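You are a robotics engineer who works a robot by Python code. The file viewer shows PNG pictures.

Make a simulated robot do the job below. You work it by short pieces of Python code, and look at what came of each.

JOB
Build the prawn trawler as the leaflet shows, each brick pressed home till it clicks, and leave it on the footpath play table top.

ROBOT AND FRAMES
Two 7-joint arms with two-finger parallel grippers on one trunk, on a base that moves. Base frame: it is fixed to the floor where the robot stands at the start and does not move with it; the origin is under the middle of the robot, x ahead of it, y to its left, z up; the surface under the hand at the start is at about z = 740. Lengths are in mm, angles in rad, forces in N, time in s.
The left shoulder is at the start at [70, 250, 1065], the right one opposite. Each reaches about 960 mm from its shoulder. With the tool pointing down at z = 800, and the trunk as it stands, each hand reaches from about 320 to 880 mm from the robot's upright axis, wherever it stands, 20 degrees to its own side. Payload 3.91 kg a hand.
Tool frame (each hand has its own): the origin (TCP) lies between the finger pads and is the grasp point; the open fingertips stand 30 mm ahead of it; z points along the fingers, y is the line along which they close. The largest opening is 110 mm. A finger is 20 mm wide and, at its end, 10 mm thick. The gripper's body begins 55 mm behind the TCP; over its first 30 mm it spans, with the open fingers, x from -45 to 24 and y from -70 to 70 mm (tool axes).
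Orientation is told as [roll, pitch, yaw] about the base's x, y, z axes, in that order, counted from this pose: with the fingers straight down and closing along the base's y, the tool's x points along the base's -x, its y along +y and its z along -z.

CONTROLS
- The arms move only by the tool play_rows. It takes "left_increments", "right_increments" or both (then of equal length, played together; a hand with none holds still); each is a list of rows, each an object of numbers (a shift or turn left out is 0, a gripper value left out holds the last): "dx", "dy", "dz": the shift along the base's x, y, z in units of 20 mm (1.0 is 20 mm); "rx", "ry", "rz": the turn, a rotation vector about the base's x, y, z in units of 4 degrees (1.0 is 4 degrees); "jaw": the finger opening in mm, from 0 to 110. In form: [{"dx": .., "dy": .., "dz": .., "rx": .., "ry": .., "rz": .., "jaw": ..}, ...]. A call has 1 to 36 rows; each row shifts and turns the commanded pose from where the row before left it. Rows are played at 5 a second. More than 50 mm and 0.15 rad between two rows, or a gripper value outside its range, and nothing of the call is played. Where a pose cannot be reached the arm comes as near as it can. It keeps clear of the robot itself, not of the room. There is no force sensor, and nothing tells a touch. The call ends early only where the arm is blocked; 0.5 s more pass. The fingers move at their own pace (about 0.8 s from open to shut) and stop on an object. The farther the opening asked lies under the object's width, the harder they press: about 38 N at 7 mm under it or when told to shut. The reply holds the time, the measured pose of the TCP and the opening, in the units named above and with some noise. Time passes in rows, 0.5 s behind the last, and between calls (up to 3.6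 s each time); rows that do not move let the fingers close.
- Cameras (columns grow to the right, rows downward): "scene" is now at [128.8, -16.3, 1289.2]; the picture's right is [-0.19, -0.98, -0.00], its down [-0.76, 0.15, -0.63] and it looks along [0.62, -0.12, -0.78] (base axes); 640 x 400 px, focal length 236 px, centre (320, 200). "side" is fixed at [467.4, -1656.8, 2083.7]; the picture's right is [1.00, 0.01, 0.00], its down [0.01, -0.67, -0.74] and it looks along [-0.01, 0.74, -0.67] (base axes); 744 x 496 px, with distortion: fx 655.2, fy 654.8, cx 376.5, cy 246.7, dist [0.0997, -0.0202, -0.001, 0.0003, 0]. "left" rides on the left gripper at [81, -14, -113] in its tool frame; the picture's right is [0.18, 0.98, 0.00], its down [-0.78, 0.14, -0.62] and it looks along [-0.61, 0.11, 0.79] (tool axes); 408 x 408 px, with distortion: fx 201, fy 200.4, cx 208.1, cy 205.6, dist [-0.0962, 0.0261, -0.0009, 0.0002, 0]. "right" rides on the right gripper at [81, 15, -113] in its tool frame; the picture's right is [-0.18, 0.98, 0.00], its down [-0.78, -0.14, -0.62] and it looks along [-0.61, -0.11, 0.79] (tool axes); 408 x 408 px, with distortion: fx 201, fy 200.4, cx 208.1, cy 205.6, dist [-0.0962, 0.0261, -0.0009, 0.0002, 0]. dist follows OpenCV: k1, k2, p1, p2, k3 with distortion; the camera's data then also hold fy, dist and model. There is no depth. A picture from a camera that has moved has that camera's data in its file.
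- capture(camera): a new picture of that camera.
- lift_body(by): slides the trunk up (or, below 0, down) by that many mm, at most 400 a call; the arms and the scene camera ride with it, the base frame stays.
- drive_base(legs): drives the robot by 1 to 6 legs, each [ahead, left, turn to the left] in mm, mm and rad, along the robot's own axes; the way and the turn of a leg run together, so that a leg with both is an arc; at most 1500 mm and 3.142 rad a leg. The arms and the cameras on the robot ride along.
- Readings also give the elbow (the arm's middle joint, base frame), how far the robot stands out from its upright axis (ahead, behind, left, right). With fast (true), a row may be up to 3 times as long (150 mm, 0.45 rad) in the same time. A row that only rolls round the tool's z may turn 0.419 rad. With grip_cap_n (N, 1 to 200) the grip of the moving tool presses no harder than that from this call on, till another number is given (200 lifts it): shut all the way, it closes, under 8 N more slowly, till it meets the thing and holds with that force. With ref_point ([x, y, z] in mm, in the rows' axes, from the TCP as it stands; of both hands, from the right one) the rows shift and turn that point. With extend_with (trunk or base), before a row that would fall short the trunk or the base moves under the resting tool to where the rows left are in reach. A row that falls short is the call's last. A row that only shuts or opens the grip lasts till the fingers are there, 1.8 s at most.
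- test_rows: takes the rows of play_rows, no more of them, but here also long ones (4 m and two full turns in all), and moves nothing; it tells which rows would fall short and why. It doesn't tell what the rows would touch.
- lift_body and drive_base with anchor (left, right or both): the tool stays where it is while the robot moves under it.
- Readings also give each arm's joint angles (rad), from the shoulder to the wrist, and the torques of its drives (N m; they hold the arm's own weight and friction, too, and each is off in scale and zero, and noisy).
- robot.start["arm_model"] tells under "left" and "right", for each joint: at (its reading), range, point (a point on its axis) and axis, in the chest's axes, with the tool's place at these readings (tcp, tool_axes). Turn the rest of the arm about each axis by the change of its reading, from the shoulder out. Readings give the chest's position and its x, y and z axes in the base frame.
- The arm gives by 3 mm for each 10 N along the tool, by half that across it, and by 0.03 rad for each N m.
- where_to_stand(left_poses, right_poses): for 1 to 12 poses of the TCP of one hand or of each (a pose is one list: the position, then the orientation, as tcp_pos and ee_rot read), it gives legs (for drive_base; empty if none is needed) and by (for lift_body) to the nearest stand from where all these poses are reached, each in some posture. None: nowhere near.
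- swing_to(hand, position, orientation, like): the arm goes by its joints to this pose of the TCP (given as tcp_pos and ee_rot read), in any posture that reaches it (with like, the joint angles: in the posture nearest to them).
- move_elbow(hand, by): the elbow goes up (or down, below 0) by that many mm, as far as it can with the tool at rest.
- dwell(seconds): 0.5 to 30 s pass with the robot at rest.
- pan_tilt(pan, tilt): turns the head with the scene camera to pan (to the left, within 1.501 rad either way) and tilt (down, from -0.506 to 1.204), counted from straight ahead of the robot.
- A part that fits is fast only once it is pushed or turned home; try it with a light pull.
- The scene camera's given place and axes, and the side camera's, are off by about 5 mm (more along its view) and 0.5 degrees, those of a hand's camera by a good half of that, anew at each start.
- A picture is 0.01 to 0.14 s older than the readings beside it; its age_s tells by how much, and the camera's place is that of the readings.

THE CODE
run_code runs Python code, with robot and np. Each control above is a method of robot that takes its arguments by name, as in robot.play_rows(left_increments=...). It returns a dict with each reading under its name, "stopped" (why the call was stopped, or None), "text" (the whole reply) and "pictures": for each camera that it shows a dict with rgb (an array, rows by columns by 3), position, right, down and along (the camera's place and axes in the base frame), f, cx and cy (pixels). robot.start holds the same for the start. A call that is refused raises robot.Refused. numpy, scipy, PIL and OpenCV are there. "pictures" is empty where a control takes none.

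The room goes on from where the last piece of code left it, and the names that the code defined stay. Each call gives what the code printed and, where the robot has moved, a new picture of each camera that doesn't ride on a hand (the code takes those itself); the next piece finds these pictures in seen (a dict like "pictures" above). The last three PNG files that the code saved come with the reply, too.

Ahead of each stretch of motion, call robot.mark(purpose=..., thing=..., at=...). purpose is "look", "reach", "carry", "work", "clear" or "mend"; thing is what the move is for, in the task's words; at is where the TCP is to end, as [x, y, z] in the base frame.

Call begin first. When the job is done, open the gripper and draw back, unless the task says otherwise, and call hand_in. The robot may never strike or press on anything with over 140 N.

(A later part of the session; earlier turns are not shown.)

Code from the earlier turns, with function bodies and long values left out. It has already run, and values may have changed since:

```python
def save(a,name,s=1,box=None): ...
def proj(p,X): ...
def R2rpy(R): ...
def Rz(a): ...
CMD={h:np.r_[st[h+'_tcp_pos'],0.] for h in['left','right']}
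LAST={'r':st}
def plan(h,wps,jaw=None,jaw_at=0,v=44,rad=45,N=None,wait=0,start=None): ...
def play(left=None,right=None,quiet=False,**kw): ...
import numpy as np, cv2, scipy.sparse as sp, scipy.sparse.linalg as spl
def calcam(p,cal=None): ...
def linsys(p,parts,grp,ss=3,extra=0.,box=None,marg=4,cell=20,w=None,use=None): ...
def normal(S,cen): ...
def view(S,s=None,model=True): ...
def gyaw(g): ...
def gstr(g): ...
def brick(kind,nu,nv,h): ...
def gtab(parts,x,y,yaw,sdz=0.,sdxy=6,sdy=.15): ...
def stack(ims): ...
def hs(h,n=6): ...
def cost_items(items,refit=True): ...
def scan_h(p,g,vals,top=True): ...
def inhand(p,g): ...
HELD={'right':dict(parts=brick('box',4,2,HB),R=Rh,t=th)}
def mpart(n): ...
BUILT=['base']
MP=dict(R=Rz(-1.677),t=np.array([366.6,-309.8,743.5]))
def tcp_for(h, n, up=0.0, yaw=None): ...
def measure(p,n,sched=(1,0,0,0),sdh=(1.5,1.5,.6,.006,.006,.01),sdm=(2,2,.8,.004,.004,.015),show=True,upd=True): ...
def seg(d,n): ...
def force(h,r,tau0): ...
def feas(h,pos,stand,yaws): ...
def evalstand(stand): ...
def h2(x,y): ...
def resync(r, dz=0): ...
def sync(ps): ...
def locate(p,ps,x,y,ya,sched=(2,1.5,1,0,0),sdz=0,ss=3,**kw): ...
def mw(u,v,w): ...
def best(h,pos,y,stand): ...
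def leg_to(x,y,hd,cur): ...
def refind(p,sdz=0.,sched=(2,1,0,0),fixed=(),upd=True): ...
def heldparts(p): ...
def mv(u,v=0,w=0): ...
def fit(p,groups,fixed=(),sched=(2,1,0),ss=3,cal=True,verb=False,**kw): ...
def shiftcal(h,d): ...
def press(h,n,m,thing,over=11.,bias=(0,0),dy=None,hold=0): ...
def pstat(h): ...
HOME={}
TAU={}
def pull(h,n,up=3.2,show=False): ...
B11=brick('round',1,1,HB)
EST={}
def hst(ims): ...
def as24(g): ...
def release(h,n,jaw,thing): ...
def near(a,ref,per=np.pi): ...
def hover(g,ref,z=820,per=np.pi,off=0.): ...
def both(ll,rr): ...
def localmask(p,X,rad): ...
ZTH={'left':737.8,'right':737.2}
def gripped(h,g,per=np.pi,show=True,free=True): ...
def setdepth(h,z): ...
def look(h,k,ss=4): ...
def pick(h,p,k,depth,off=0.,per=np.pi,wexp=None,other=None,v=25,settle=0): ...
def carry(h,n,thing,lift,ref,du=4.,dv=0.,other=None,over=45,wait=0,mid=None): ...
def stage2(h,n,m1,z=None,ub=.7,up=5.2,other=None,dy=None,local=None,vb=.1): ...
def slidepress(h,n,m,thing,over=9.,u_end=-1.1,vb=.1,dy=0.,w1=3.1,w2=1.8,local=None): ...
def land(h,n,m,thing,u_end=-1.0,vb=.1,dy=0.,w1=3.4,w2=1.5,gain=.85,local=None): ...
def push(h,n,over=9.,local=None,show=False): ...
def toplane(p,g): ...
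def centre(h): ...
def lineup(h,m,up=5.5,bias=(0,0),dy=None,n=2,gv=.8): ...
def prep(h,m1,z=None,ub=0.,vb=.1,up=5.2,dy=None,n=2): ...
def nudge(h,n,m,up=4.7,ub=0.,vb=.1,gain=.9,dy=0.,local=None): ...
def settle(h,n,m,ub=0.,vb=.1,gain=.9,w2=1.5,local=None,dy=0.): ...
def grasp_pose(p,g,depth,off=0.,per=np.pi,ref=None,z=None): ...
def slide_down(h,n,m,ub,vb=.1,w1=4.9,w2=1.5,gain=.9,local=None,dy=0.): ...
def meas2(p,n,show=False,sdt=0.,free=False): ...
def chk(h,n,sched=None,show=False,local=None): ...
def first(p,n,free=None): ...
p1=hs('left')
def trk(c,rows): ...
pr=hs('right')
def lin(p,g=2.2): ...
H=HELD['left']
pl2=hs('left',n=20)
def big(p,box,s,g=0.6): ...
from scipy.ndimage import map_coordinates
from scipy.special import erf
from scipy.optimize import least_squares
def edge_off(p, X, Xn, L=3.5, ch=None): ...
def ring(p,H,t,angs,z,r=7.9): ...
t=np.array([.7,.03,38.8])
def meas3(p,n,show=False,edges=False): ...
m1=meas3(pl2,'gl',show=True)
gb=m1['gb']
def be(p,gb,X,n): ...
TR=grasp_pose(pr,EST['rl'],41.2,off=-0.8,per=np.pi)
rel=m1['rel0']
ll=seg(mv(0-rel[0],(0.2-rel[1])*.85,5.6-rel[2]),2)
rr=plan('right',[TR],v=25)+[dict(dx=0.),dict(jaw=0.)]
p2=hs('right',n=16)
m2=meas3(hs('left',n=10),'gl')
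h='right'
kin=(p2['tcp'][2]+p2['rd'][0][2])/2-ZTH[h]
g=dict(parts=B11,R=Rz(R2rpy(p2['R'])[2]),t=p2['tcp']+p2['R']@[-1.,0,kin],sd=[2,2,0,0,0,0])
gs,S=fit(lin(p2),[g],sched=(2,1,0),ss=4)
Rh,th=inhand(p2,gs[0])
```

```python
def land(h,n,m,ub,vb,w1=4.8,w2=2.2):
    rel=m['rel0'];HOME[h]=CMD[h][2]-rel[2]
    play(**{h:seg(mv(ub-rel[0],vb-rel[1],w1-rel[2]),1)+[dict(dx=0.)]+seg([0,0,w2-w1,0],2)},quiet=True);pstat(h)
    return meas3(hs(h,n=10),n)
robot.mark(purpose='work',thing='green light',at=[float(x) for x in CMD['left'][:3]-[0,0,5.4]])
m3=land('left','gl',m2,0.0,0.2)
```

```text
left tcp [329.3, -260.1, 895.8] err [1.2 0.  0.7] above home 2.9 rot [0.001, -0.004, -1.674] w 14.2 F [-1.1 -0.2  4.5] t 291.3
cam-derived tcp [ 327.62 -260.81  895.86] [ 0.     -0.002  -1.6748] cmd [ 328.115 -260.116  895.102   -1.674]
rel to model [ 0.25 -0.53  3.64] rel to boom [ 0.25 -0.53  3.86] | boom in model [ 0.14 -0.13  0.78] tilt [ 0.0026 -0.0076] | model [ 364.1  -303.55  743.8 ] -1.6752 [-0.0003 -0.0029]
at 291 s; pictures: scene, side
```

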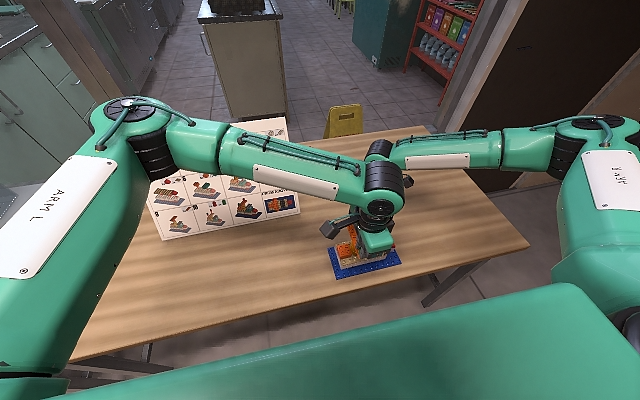

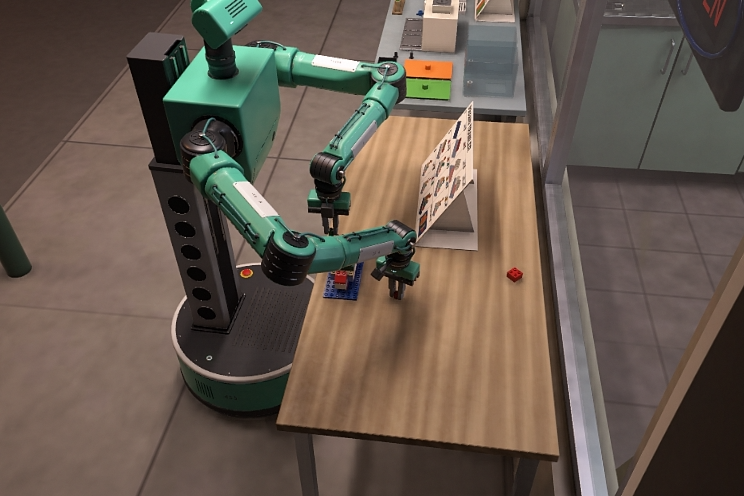

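```python
box=(185,140,335,215)
save(np.vstack([big(m2['p'],box,9,.8),big(m3['p'],box,9,.8)]),'a.png')
for m in(m1,m2,m3):
    p=m['p'];gm=m['gm'];gb=dict(R=gm['R'],t=gm['t']+gm['R']@mpart('boom')['t'])
    print('near',[be(p,gb,np.array([-15.9,v,0]),np.array([-1.,0,0])) for v in(-44,-40,-30,-18,32,40)])
    print(' far',[be(p,gb,np.array([15.9,v,6.4]),np.array([1.,0,0])) for v in(16,32,44)],'stbd',[be(p,gb,np.array([u,-47.9,6.4]),np.array([0,-1.,0])) for u in(-15,-14)],'port',[be(p,gb,np.array([u,47.9,6.4]),np.array([0,1.,0])) for u in(-14,0)])
```

```text
near ['-0.37(0.96,0.02)', '-0.33(1.10,0.01)', '-0.20(0.84,0.02)', '-0.27(1.17,0.01)', '-0.23(1.82,0.01)', '-0.13(1.50,0.11)']
 far ['-0.41(0.87,0.01)', '-0.10(1.12,0.12)', '-0.57(0.19,0.14)'] stbd ['-0.71(0.89,0.06)', '-0.63(0.96,0.05)'] port ['0.09(0.67,0.07)', '0.17(0.70,0.06)']
near ['-0.32(1.14,0.01)', '-0.40(1.16,0.01)', '-0.47(0.61,0.04)', '-0.35(0.68,0.03)', '-0.23(1.63,0.01)', '-0.37(0.83,0.07)']
 far ['-0.46(0.79,0.01)', '0.01(1.16,0.10)', '-0.10(0.86,0.05)'] stbd ['-0.22(1.04,0.03)', '-0.24(1.00,0.02)'] port ['-0.10(0.41,0.08)', '-0.12(0.75,0.08)']
near ['0.11(1.42,0.02)', '0.02(1.46,0.02)', '0.00(0.90,0.01)', '-0.31(0.94,0.02)', '-0.65(1.90,0.03)', '-0.67(0.87,0.07)']
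 far ['0.01(0.53,0.02)', '0.39(0.61,0.05)', '-87.96(20.10,0.11)'] stbd ['-0.14(0.77,0.06)', '0.14(0.99,0.05)'] port ['0.57(0.78,0.04)', '0.63(0.53,0.07)']
at 291 s; pictures: a.png
```

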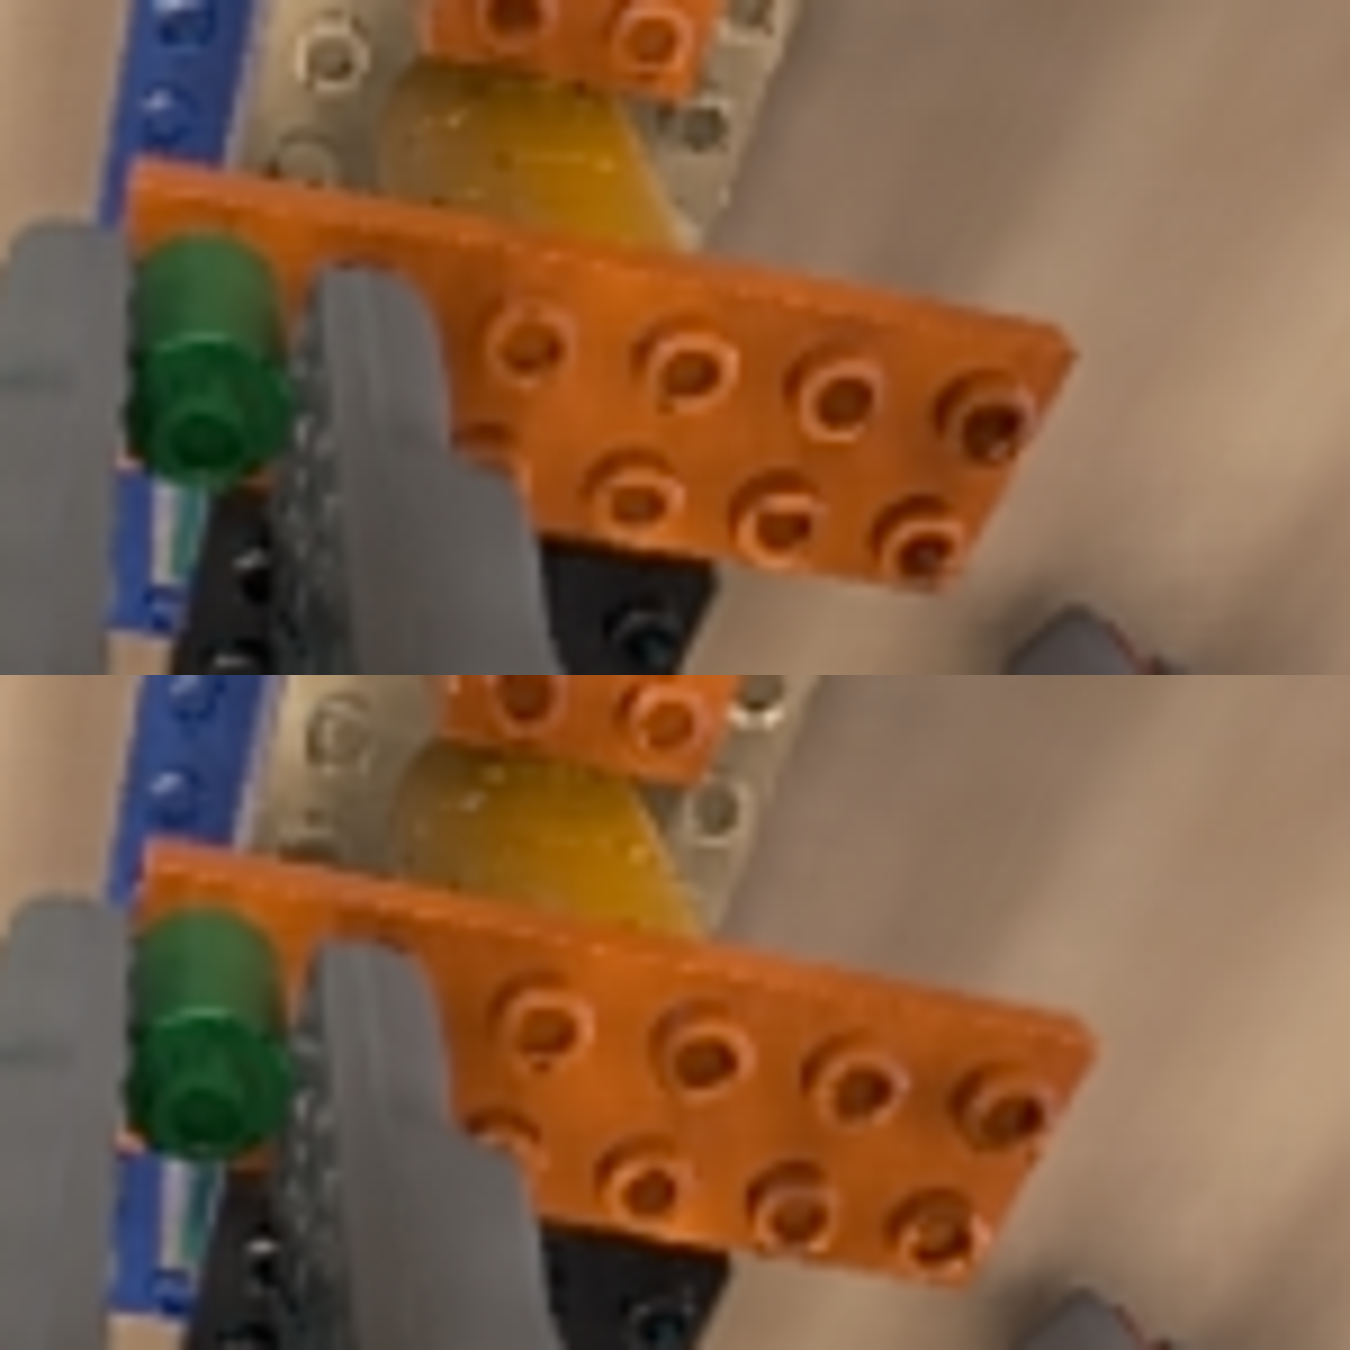

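```python
def boomfit(p,gm,gam=1.8,show=None,held=True):
    h=p['h'];q=lin(p,gam) if gam>1 else p;bm=mpart('boom');gs=[]
    gb=dict(parts=[dict(bm,t=np.zeros(3))]+[dict(mpart(k),t=mpart(k)['t']-bm['t']) for k in BUILT if k in('gl','rl')],R=gm['R'],t=gm['t']+gm['R']@bm['t'],sd=[1,1,1.5,.04,.01,.01])
    g0=dict(gm,parts=[mpart(k) for k in BUILT if k not in('boom','gl','rl')],sd=[1,1,1,.004,.004,.005])
    gs=[g0,gb]
    if held and h in HELD:
        H=HELD[h];gs.append(dict(parts=H['parts'],R=p['R']@H['R'],t=p['tcp']+p['R']@H['t'],sd=[0]*6))
    gs,S=fit(q,gs,sched=(1,0),ss=4);g0,gb=gs[:2]
    f=lambda v:(g0['R'].T@(gb['t']+gb['R']@[0,v,0]-g0['t'])-bm['t']-[0,v,0]).round(2)
    print('boom stbd',f(-40),'mid',f(0),'port',f(40),'tilt',(g0['R'].T@gb['R'])[:2,2].round(4),'err',gb['err'].round(3),'| model',g0['t'].round(2),g0['R'][:2,2].round(4))
    if len(gs)>2:
        n='gl' if h=='left' else 'rl';print('   light on boom',(gb['R'].T@(gs[2]['t']-gb['t'])+bm['t']-mpart(n)['t']).round(2))
    if show: S['p']=calcam(p);save(view(S),show)
    return gs
for gam in(1,1.8):
    for m in(m1,m2,m3): gs=boomfit(m['p'],m['gm'],gam)
```

```text
boom stbd [0.71 0.27 0.08] mid [0.65 0.27 0.12] port [0.6  0.27 0.17] tilt [ 0.0145 -0.0011] err [0.116 0.185 0.31  0.007 0.005 0.002] | model [ 365.03 -302.25  743.56] [ 0.0034 -0.0003]
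   light on boom [-0.46  1.35  9.19]
boom stbd [0.72 0.21 0.37] mid [0.72 0.21 0.32] port [0.72 0.21 0.27] tilt [0.0095 0.0012] err [0.129 0.192 0.315 0.006 0.005 0.002] | model [ 365.28 -303.02  743.57] [0.0008 0.0011]
   light on boom [-0.11  0.47  5.87]
boom stbd [ 0.3  -0.03 -0.17] mid [ 0.42 -0.04  0.62] port [ 0.54 -0.04  1.41] tilt [ 0.0025 -0.0197] err [0.137 0.2   0.324 0.006 0.005 0.002] | model [ 364.05 -303.58  743.46] [ 0.0012 -0.0023]
   light on boom [-0.01 -0.62  4.82]
boom stbd [ 1.11  0.34 -0.51] mid [ 0.88  0.33 -0.26] port [0.64 0.33 0.  ] tilt [ 0.0232 -0.0063] err [0.118 0.19  0.315 0.008 0.005 0.003] | model [ 364.98 -302.31  743.9 ] [0.0035 0.0017]
   light on boom [-0.81  1.45  9.44]
boom stbd [ 1.14  0.38 -0.25] mid [ 0.96  0.38 -0.11] port [0.78 0.38 0.02] tilt [ 0.0162 -0.0033] err [0.141 0.211 0.341 0.007 0.005 0.002] | model [ 365.22 -303.07  743.93] [0.0008 0.0032]
   light on boom [-0.44  0.48  6.15]
boom stbd [ 0.5  -0.02 -0.45] mid [ 0.48 -0.03  0.48] port [ 0.46 -0.04  1.41] tilt [ 0.0123 -0.0232] err [0.143 0.209 0.336 0.007 0.005 0.002] | model [ 364.12 -303.68  743.61] [ 0.0004 -0.0008]
   light on boom [-0.27 -0.52  4.97]
at 291 s; pictures: none, as the robot has not moved
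```

```python
robot.mark(purpose='mend',thing='green light',at=[float(x) for x in np.r_[CMD['left'][:2],HOME['left']+4.5]])
play(left=seg(mv(-0.05,0.65,HOME['left']+4.6-CMD['left'][2]),2),quiet=True);pstat('left')
m4=meas3(hs('left',n=12),'gl')
for gam in(1,1.8): gs=boomfit(m4['p'],m4['gm'],gam)
```

```text
left tcp [332.1, -259.0, 895.3] err [ 3.3  1.1 -2.2] above home 2.4 rot [-0.001, -0.002, -1.674] w 14.2 F [-0.7  1.5  1.7] t 292.0
cam-derived tcp [ 331.04 -258.82  896.58] [-0.     -0.0022 -1.6746] cmd [ 328.766 -260.133  897.502   -1.674]
rel to model [0.02 1.04 3.76] rel to boom [-0.01  1.04  3.97] | boom in model [ 0.21 -0.12  0.83] tilt [ 0.0007 -0.0068] | model [ 365.8  -301.86  744.38] -1.6761 [ 0.0005 -0.0007]
boom stbd [ 0.58  0.05 -0.08] mid [0.65 0.04 0.65] port [0.73 0.03 1.37] tilt [-0.0096 -0.0181] err [0.122 0.187 0.302 0.007 0.005 0.002] | model [ 365.84 -301.97  743.98] [0.0011 0.0007]
   light on boom [-0.3   0.88  5.13]
boom stbd [ 0.89  0.12 -0.42] mid [0.83 0.11 0.41] port [0.77 0.1  1.23] tilt [-0.0051 -0.0206] err [0.131 0.199 0.32  0.007 0.005 0.003] | model [ 365.81 -302.03  744.28] [0.001  0.0029]
   light on boom [-0.49  0.94  5.23]
at 292 s; pictures: scene, side
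```

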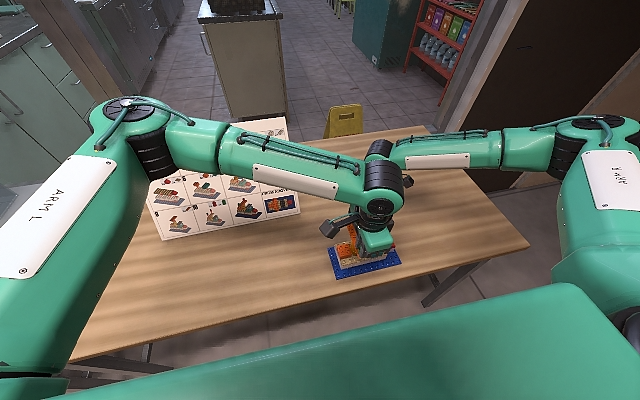

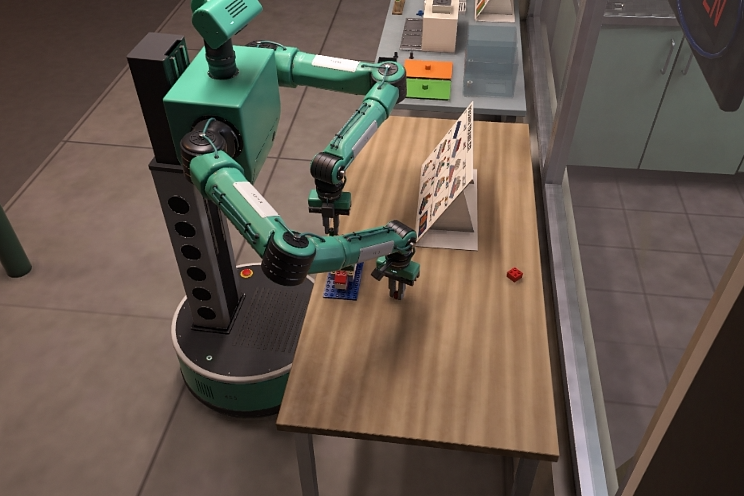

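```python
play(left=seg(mv(0.,-0.55,-0.4),2),quiet=True);pstat('left')
m5=meas3(hs('left',n=12),'gl')
for gam in(1,1.8): gs=boomfit(m5['p'],m5['gm'],gam)
```

```text
left tcp [329.9, -260.0, 898.0] err [1.7 0.1 0.9] above home 5.1 rot [0.001, -0.002, -1.674] w 14.2 F [ 0.5  1.5 -0.2] t 292.5
cam-derived tcp [ 329.68 -258.59  896.86] [ 9.0000e-04 -1.8000e-03 -1.6741e+00] cmd [ 328.219 -260.076  897.102   -1.674]
rel to model [ 0.33 -0.08  4.35] rel to boom [ 0.34 -0.07  4.57] | boom in model [ 0.18 -0.13  0.92] tilt [ 0.0009 -0.0071] | model [ 365.71 -301.37  744.  ] -1.6754 [-0.0001 -0.0012]
boom stbd [ 0.26 -0.07  0.42] mid [ 0.43 -0.08  1.01] port [ 0.59 -0.08  1.6 ] tilt [-0.0048 -0.0147] err [0.131 0.193 0.312 0.006 0.005 0.002] | model [ 365.77 -301.48  743.61] [0.0001 0.0004]
   light on boom [ 0.24 -0.13  5.28]
boom stbd [ 0.65  0.07 -0.15] mid [0.65 0.07 0.64] port [0.65 0.06 1.43] tilt [ 0.0001 -0.0197] err [0.135 0.2   0.322 0.007 0.005 0.002] | model [ 365.81 -301.54  743.82] [-0.0006  0.0017]
   light on boom [-0.13 -0.1   5.69]
at 293 s; pictures: scene, side
```

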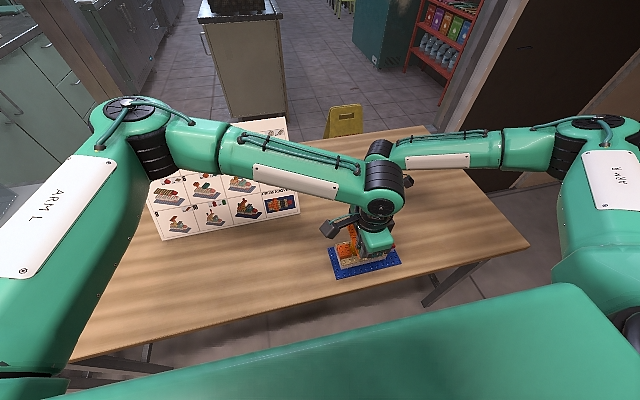

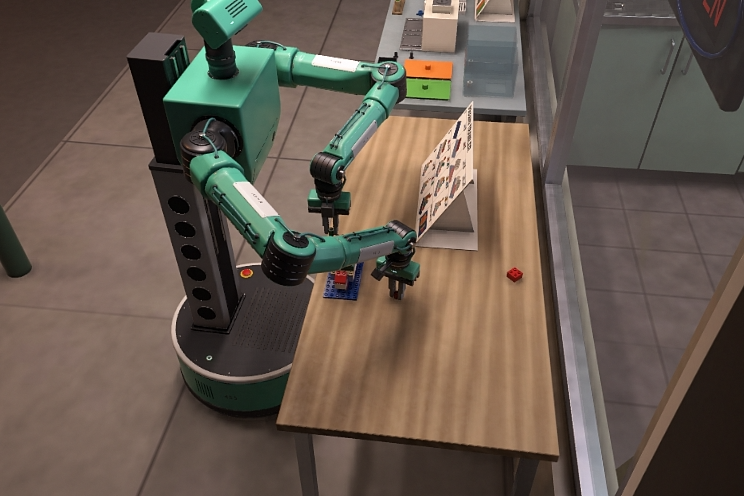

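```python
robot.mark(purpose='work',thing='green light',at=[float(x) for x in np.r_[CMD['left'][:2],HOME['left']]])
play(left=seg(mv(-0.2,0.35,-1.7),2),quiet=True);pstat('left')
m6=meas3(hs('left',n=12),'gl')
for gam in(1,1.8): gs=boomfit(m6['p'],m6['gm'],gam)
```

```text
left tcp [330.3, -259.9, 896.6] err [1.7 0.  1.2] above home 3.7 rot [0.001, -0.002, -1.674] w 14.2 F [0.7 0.3 0.5] t 293.1
cam-derived tcp [ 329.85 -259.15  895.49] [-9.0000e-04 -2.5000e-03 -1.6743e+00] cmd [ 328.588 -259.913  895.402   -1.674]
rel to model [-0.2   0.38  2.77] rel to boom [-0.23  0.34  2.97] | boom in model [ 0.21 -0.15  0.98] tilt [ 0.0031 -0.0075] | model [ 365.42 -302.53  744.22] -1.6734 [0.     0.0001]
boom stbd [ 0.16 -0.22  0.53] mid [ 0.34 -0.23  1.23] port [ 0.51 -0.24  1.93] tilt [ 0.0043 -0.0175] err [0.117 0.183 0.289 0.007 0.005 0.002] | model [ 365.44 -302.64  743.76] [0.0013 0.0015]
   light on boom [-0.3   0.34  3.58]
boom stbd [ 0.52 -0.07 -0.1 ] mid [ 0.56 -0.08  0.79] port [ 0.6  -0.09  1.69] tilt [ 0.0136 -0.0224] err [0.13  0.198 0.315 0.007 0.005 0.003] | model [ 365.47 -302.71  744.01] [0.0005 0.0031]
   light on boom [-0.67  0.36  3.98]
at 293 s; pictures: scene, side
```

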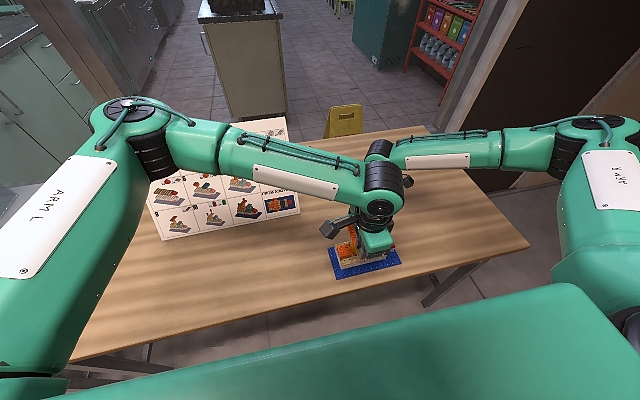

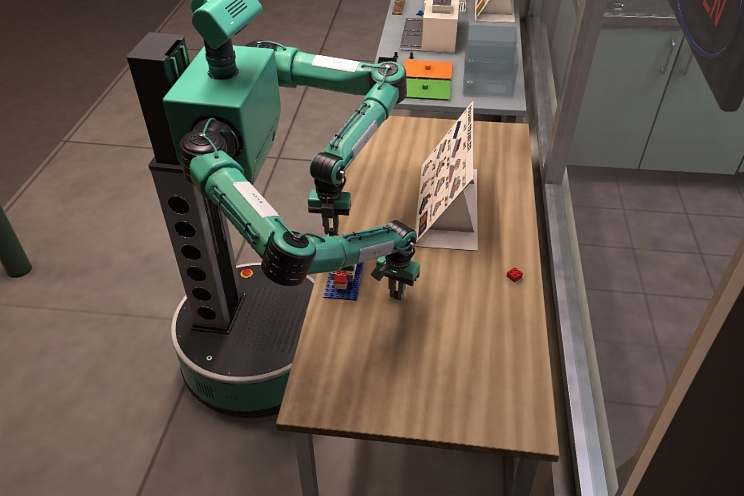

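```python
play(left=seg([0,0,-2.0,0],2),quiet=True);pstat('left')
m7=meas3(hs('left',n=12),'gl')
for gam in(1,1.8): gs=boomfit(m7['p'],m7['gm'],gam)
save(np.vstack([big(m6['p'],box,9,.8),big(m7['p'],box,9,.8)]),'a.png')
```

```text
left tcp [331.0, -259.5, 895.1] err [2.4 0.4 1.7] above home 2.2 rot [0.001, -0.002, -1.674] w 14.2 F [-0.3  2.2  2.2] t 293.7
cam-derived tcp [ 330.12 -260.03  894.8 ] [-4.0000e-04 -1.4000e-03 -1.6756e+00] cmd [ 328.588 -259.913  893.402   -1.674]
rel to model [-0.13  0.2   2.07] rel to boom [-0.17  0.17  2.26] | boom in model [ 0.28 -0.18  1.02] tilt [ 0.0023 -0.007 ] | model [ 365.84 -303.16  744.13] -1.6753 [-0.     -0.0014]
boom stbd [ 0.37 -0.27  0.56] mid [ 0.55 -0.28  1.24] port [ 0.73 -0.28  1.91] tilt [-0.0008 -0.0169] err [0.12  0.183 0.292 0.007 0.005 0.002] | model [ 365.84 -303.31  743.73] [0.0015 0.001 ]
   light on boom [-0.26  0.16  2.91]
boom stbd [ 0.63 -0.19  0.25] mid [ 0.7  -0.2   1.02] port [ 0.76 -0.21  1.79] tilt [ 0.0083 -0.0193] err [0.132 0.2   0.318 0.007 0.005 0.003] | model [ 365.91 -303.4   743.9 ] [0.0006 0.0028]
   light on boom [-0.52  0.2   3.08]
at 294 s; pictures: scene, side, a.png
```

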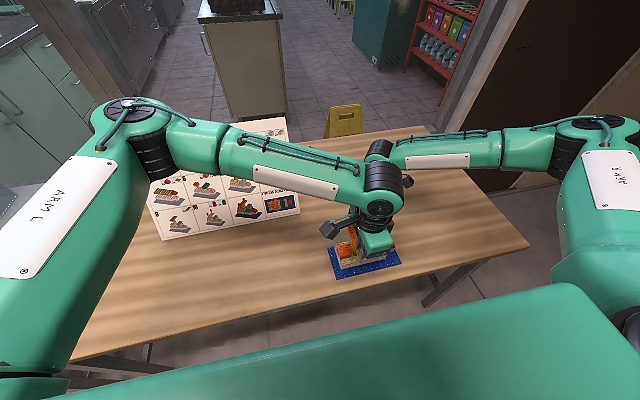

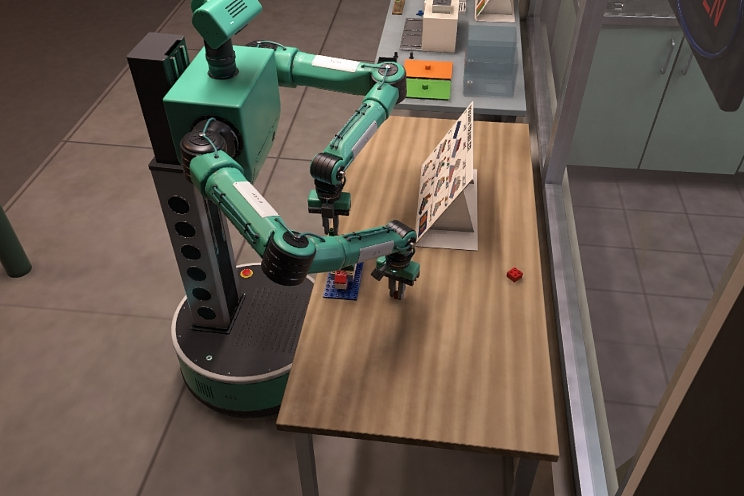

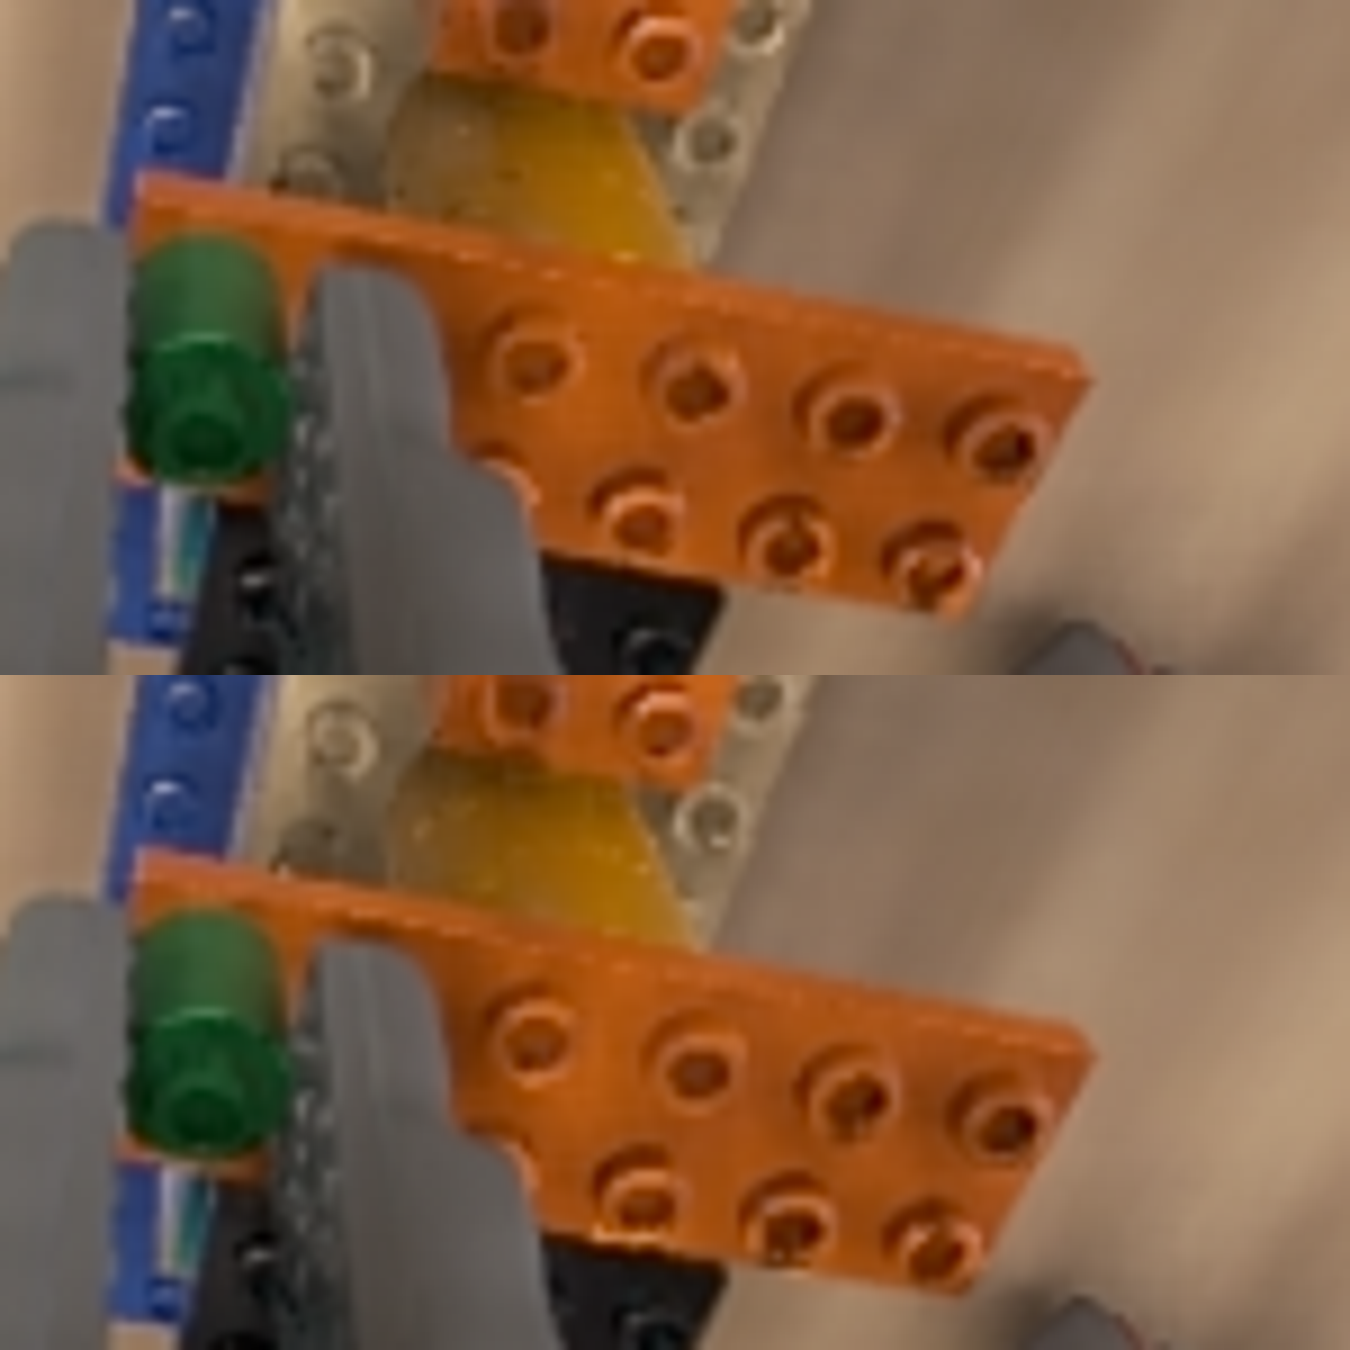

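```python
play(left=seg([0,0,-2.0,0],3),quiet=True);pstat('left')
m8=meas3(hs('left',n=12),'gl')
for gam in(1,1.8): gs=boomfit(m8['p'],m8['gm'],gam)
save(np.vstack([big(m7['p'],box,9,.8),big(m8['p'],box,9,.8)]),'a.png')
```

```text
left tcp [330.2, -260.1, 893.8] err [ 1.6 -0.2  2.4] above home 0.9 rot [0.001, -0.002, -1.674] w 14.2 F [0.1 3.2 4.5] t 294.4
cam-derived tcp [ 328.98 -259.71  892.82] [-1.100e-03 -4.000e-04 -1.674e+00] cmd [ 328.588 -259.913  891.402   -1.674]
rel to model [-0.06  0.01  1.02] rel to boom [-0.1   0.1   1.27] | boom in model [ 0.27 -0.31  0.77] tilt [ 0.0024 -0.0098] | model [ 365.34 -302.61  743.57] -1.6718 [-0.0028 -0.0019]
boom stbd [ 0.25 -0.53  0.09] mid [ 0.39 -0.54  1.04] port [ 0.52 -0.55  1.98] tilt [ 0.0017 -0.0236] err [0.104 0.166 0.256 0.006 0.004 0.002] | model [ 365.19 -302.68  743.12] [ 0.001  -0.0011]
   light on boom [-0.19  0.14  1.91]
boom stbd [ 0.64 -0.36 -0.49] mid [ 0.63 -0.38  0.61] port [ 0.62 -0.39  1.71] tilt [ 0.0102 -0.0275] err [0.114 0.179 0.278 0.007 0.005 0.002] | model [ 365.26 -302.76  743.35] [0.0002 0.0007]
   light on boom [-0.57  0.11  2.29]
at 294 s; pictures: scene, side, a.png
```

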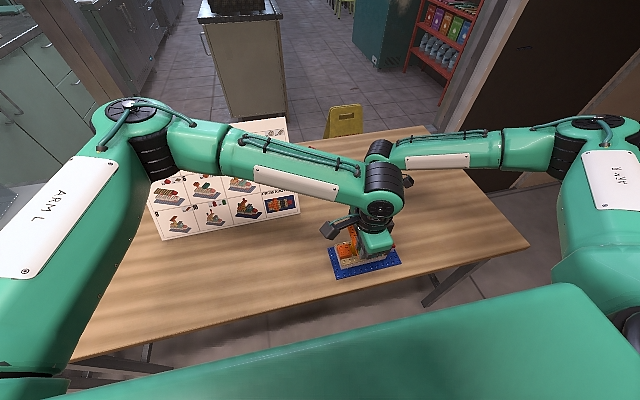

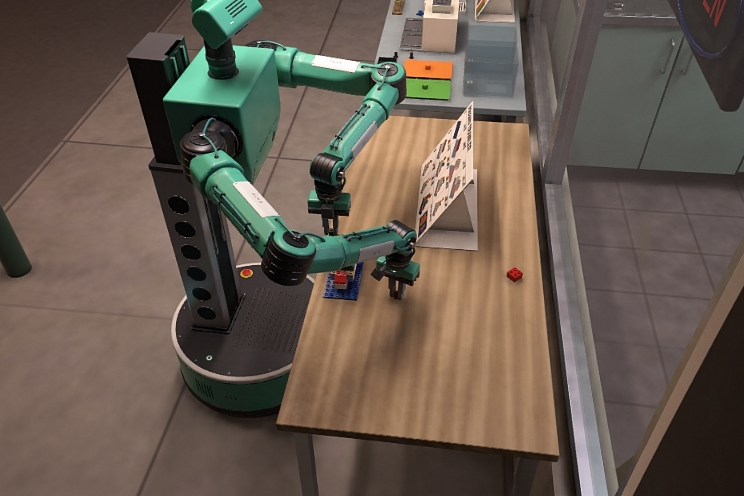

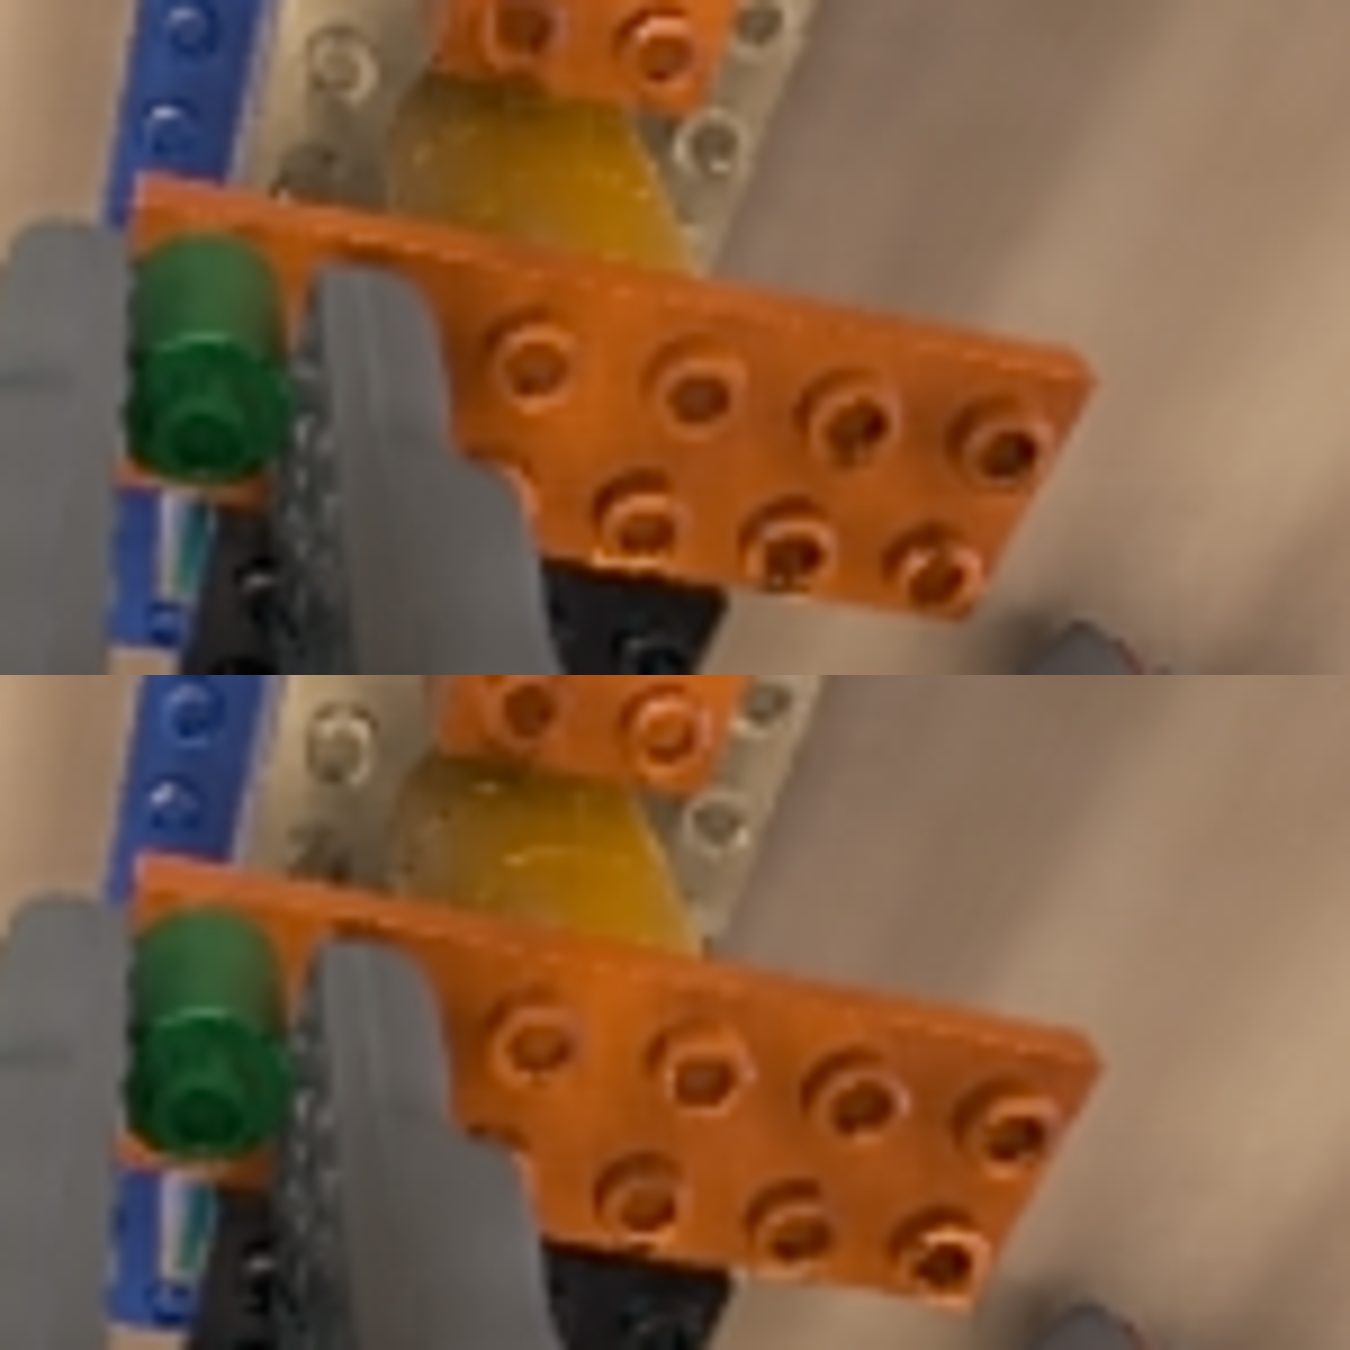

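```python
play(left=seg([0,0,-1.9,0],3),quiet=True);pstat('left')
m9=meas3(hs('left',n=12),'gl')
for gam in(1,1.8): gs=boomfit(m9['p'],m9['gm'],gam)
save(np.vstack([big(m8['p'],box,9,.8),big(m9['p'],box,9,.8)]),'a.png')
```

```text
left tcp [329.4, -260.2, 892.0] err [ 0.8 -0.3  2.5] above home -0.9 rot [0.001, -0.002, -1.674] w 14.2 F [-1.1  4.9  7.9] t 295.2
cam-derived tcp [ 329.84 -259.24  891.57] [ 1.8000e-03  6.0000e-04 -1.6762e+00] cmd [ 328.588 -259.913  889.502   -1.674]
rel to model [ 0.   -0.03 -0.86] rel to boom [-0.15  0.12 -0.54] | boom in model [ 0.36 -0.39  0.75] tilt [ 0.0022 -0.0117] | model [ 366.54 -302.05  744.3 ] -1.6749 [-0.0052 -0.0024]
boom stbd [ 0.85 -0.45 -0.66] mid [ 0.71 -0.47  0.66] port [ 0.58 -0.49  1.98] tilt [-0.0014 -0.033 ] err [0.1   0.161 0.243 0.006 0.004 0.002] | model [ 366.35 -302.12  743.86] [-0.0007 -0.0017]
   light on boom [-0.64  0.03  0.74]
boom stbd [ 1.14 -0.35 -1.09] mid [ 0.92 -0.37  0.32] port [ 0.7  -0.4   1.73] tilt [ 0.0058 -0.0352] err [0.107 0.173 0.26  0.007 0.005 0.002] | model [ 366.4  -302.21  744.1 ] [-0.0014  0.0003]
   light on boom [-0.87  0.03  0.99]
at 295 s; pictures: scene, side, a.png
```

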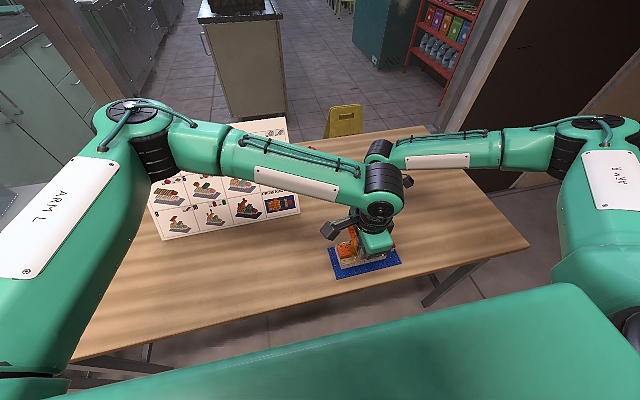

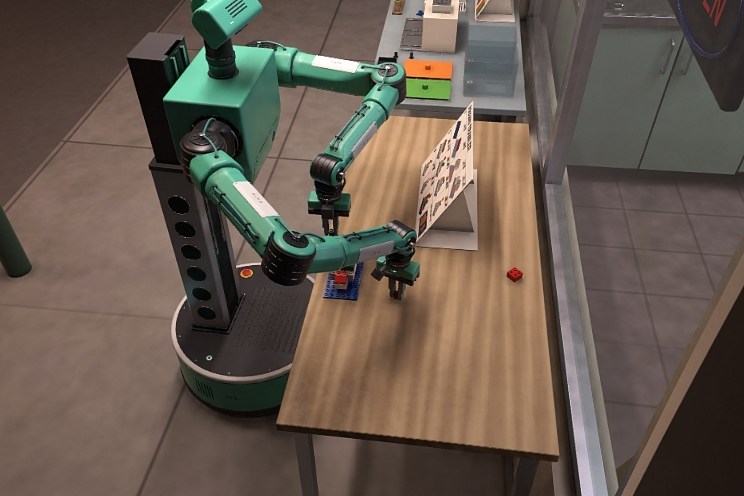

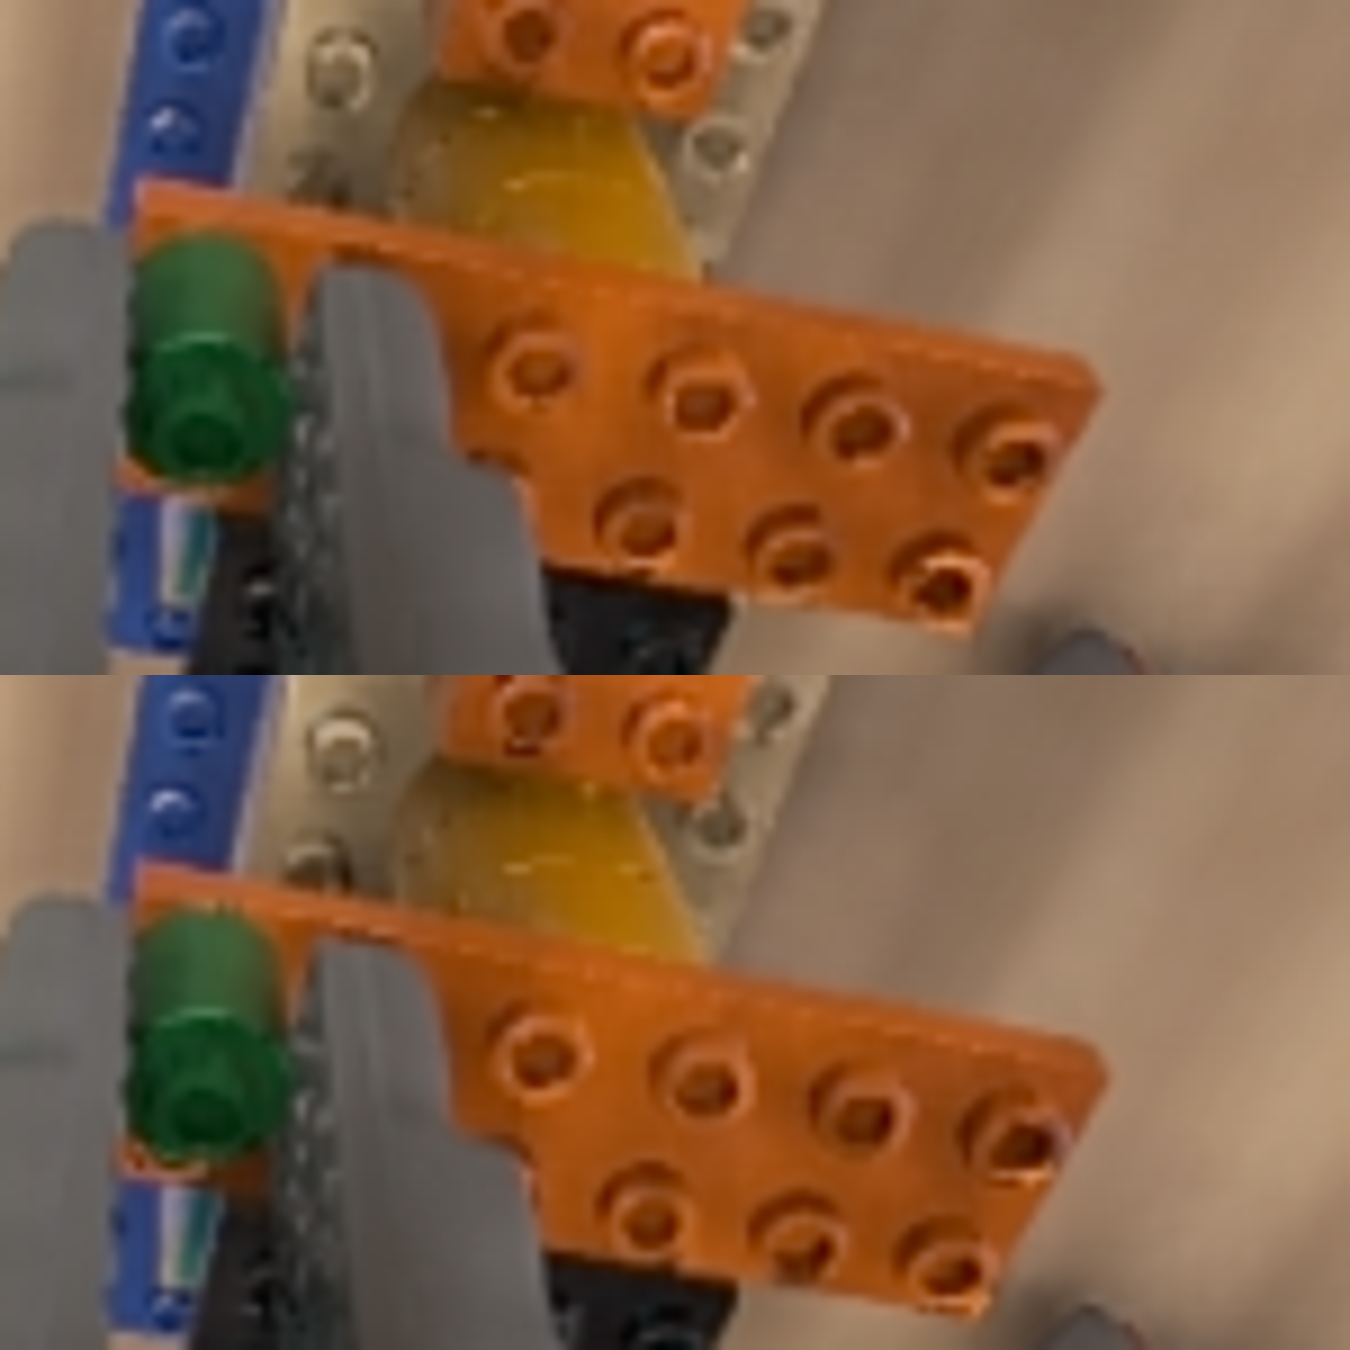

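```python
robot.mark(purpose='clear',thing='green light',at=[float(x) for x in CMD['left'][:3]+[0,0,50]])
play(left=seg([0,0,3.2,0],2)+[dict(dx=0.),dict(jaw=30.)],quiet=True);pstat('left')
BUILT.append('gl');HELD.pop('left')
p=hs('left',n=12)
for gam in(1,1.8): gs=boomfit(p,m9['gm'],gam,show='m.png' if gam==1 else None)
save(big(p,(170,140,335,215),8,.8),'a.png')
```

```text
left tcp [330.7, -259.4, 892.6] err [ 2.1  0.5 -0.1] above home -0.3 rot [-0.001, -0.002, -1.674] w 30.4 F [-0.6  1.2  1.1] t 296.3
cam-derived tcp [ 330.3  -259.64  891.22] [-3.4000e-03 -8.0000e-04 -1.6767e+00] cmd [ 328.588 -259.913  892.702   -1.674]
boom stbd [ 0.43 -0.39 -0.  ] mid [ 0.49 -0.4   0.89] port [ 0.56 -0.41  1.78] tilt [-0.006  -0.0223] err [0.067 0.12  0.18  0.004 0.003 0.002] | model [ 366.13 -303.05  742.68] [ 0.0016 -0.002 ]
boom stbd [ 0.61 -0.44 -0.21] mid [ 0.57 -0.46  0.81] port [ 0.52 -0.47  1.82] tilt [-0.0049 -0.0254] err [0.072 0.128 0.194 0.005 0.003 0.002] | model [ 366.13 -303.14  742.87] [ 0.0013 -0.0006]
at 296 s; pictures: scene, side, m.png, a.png
```

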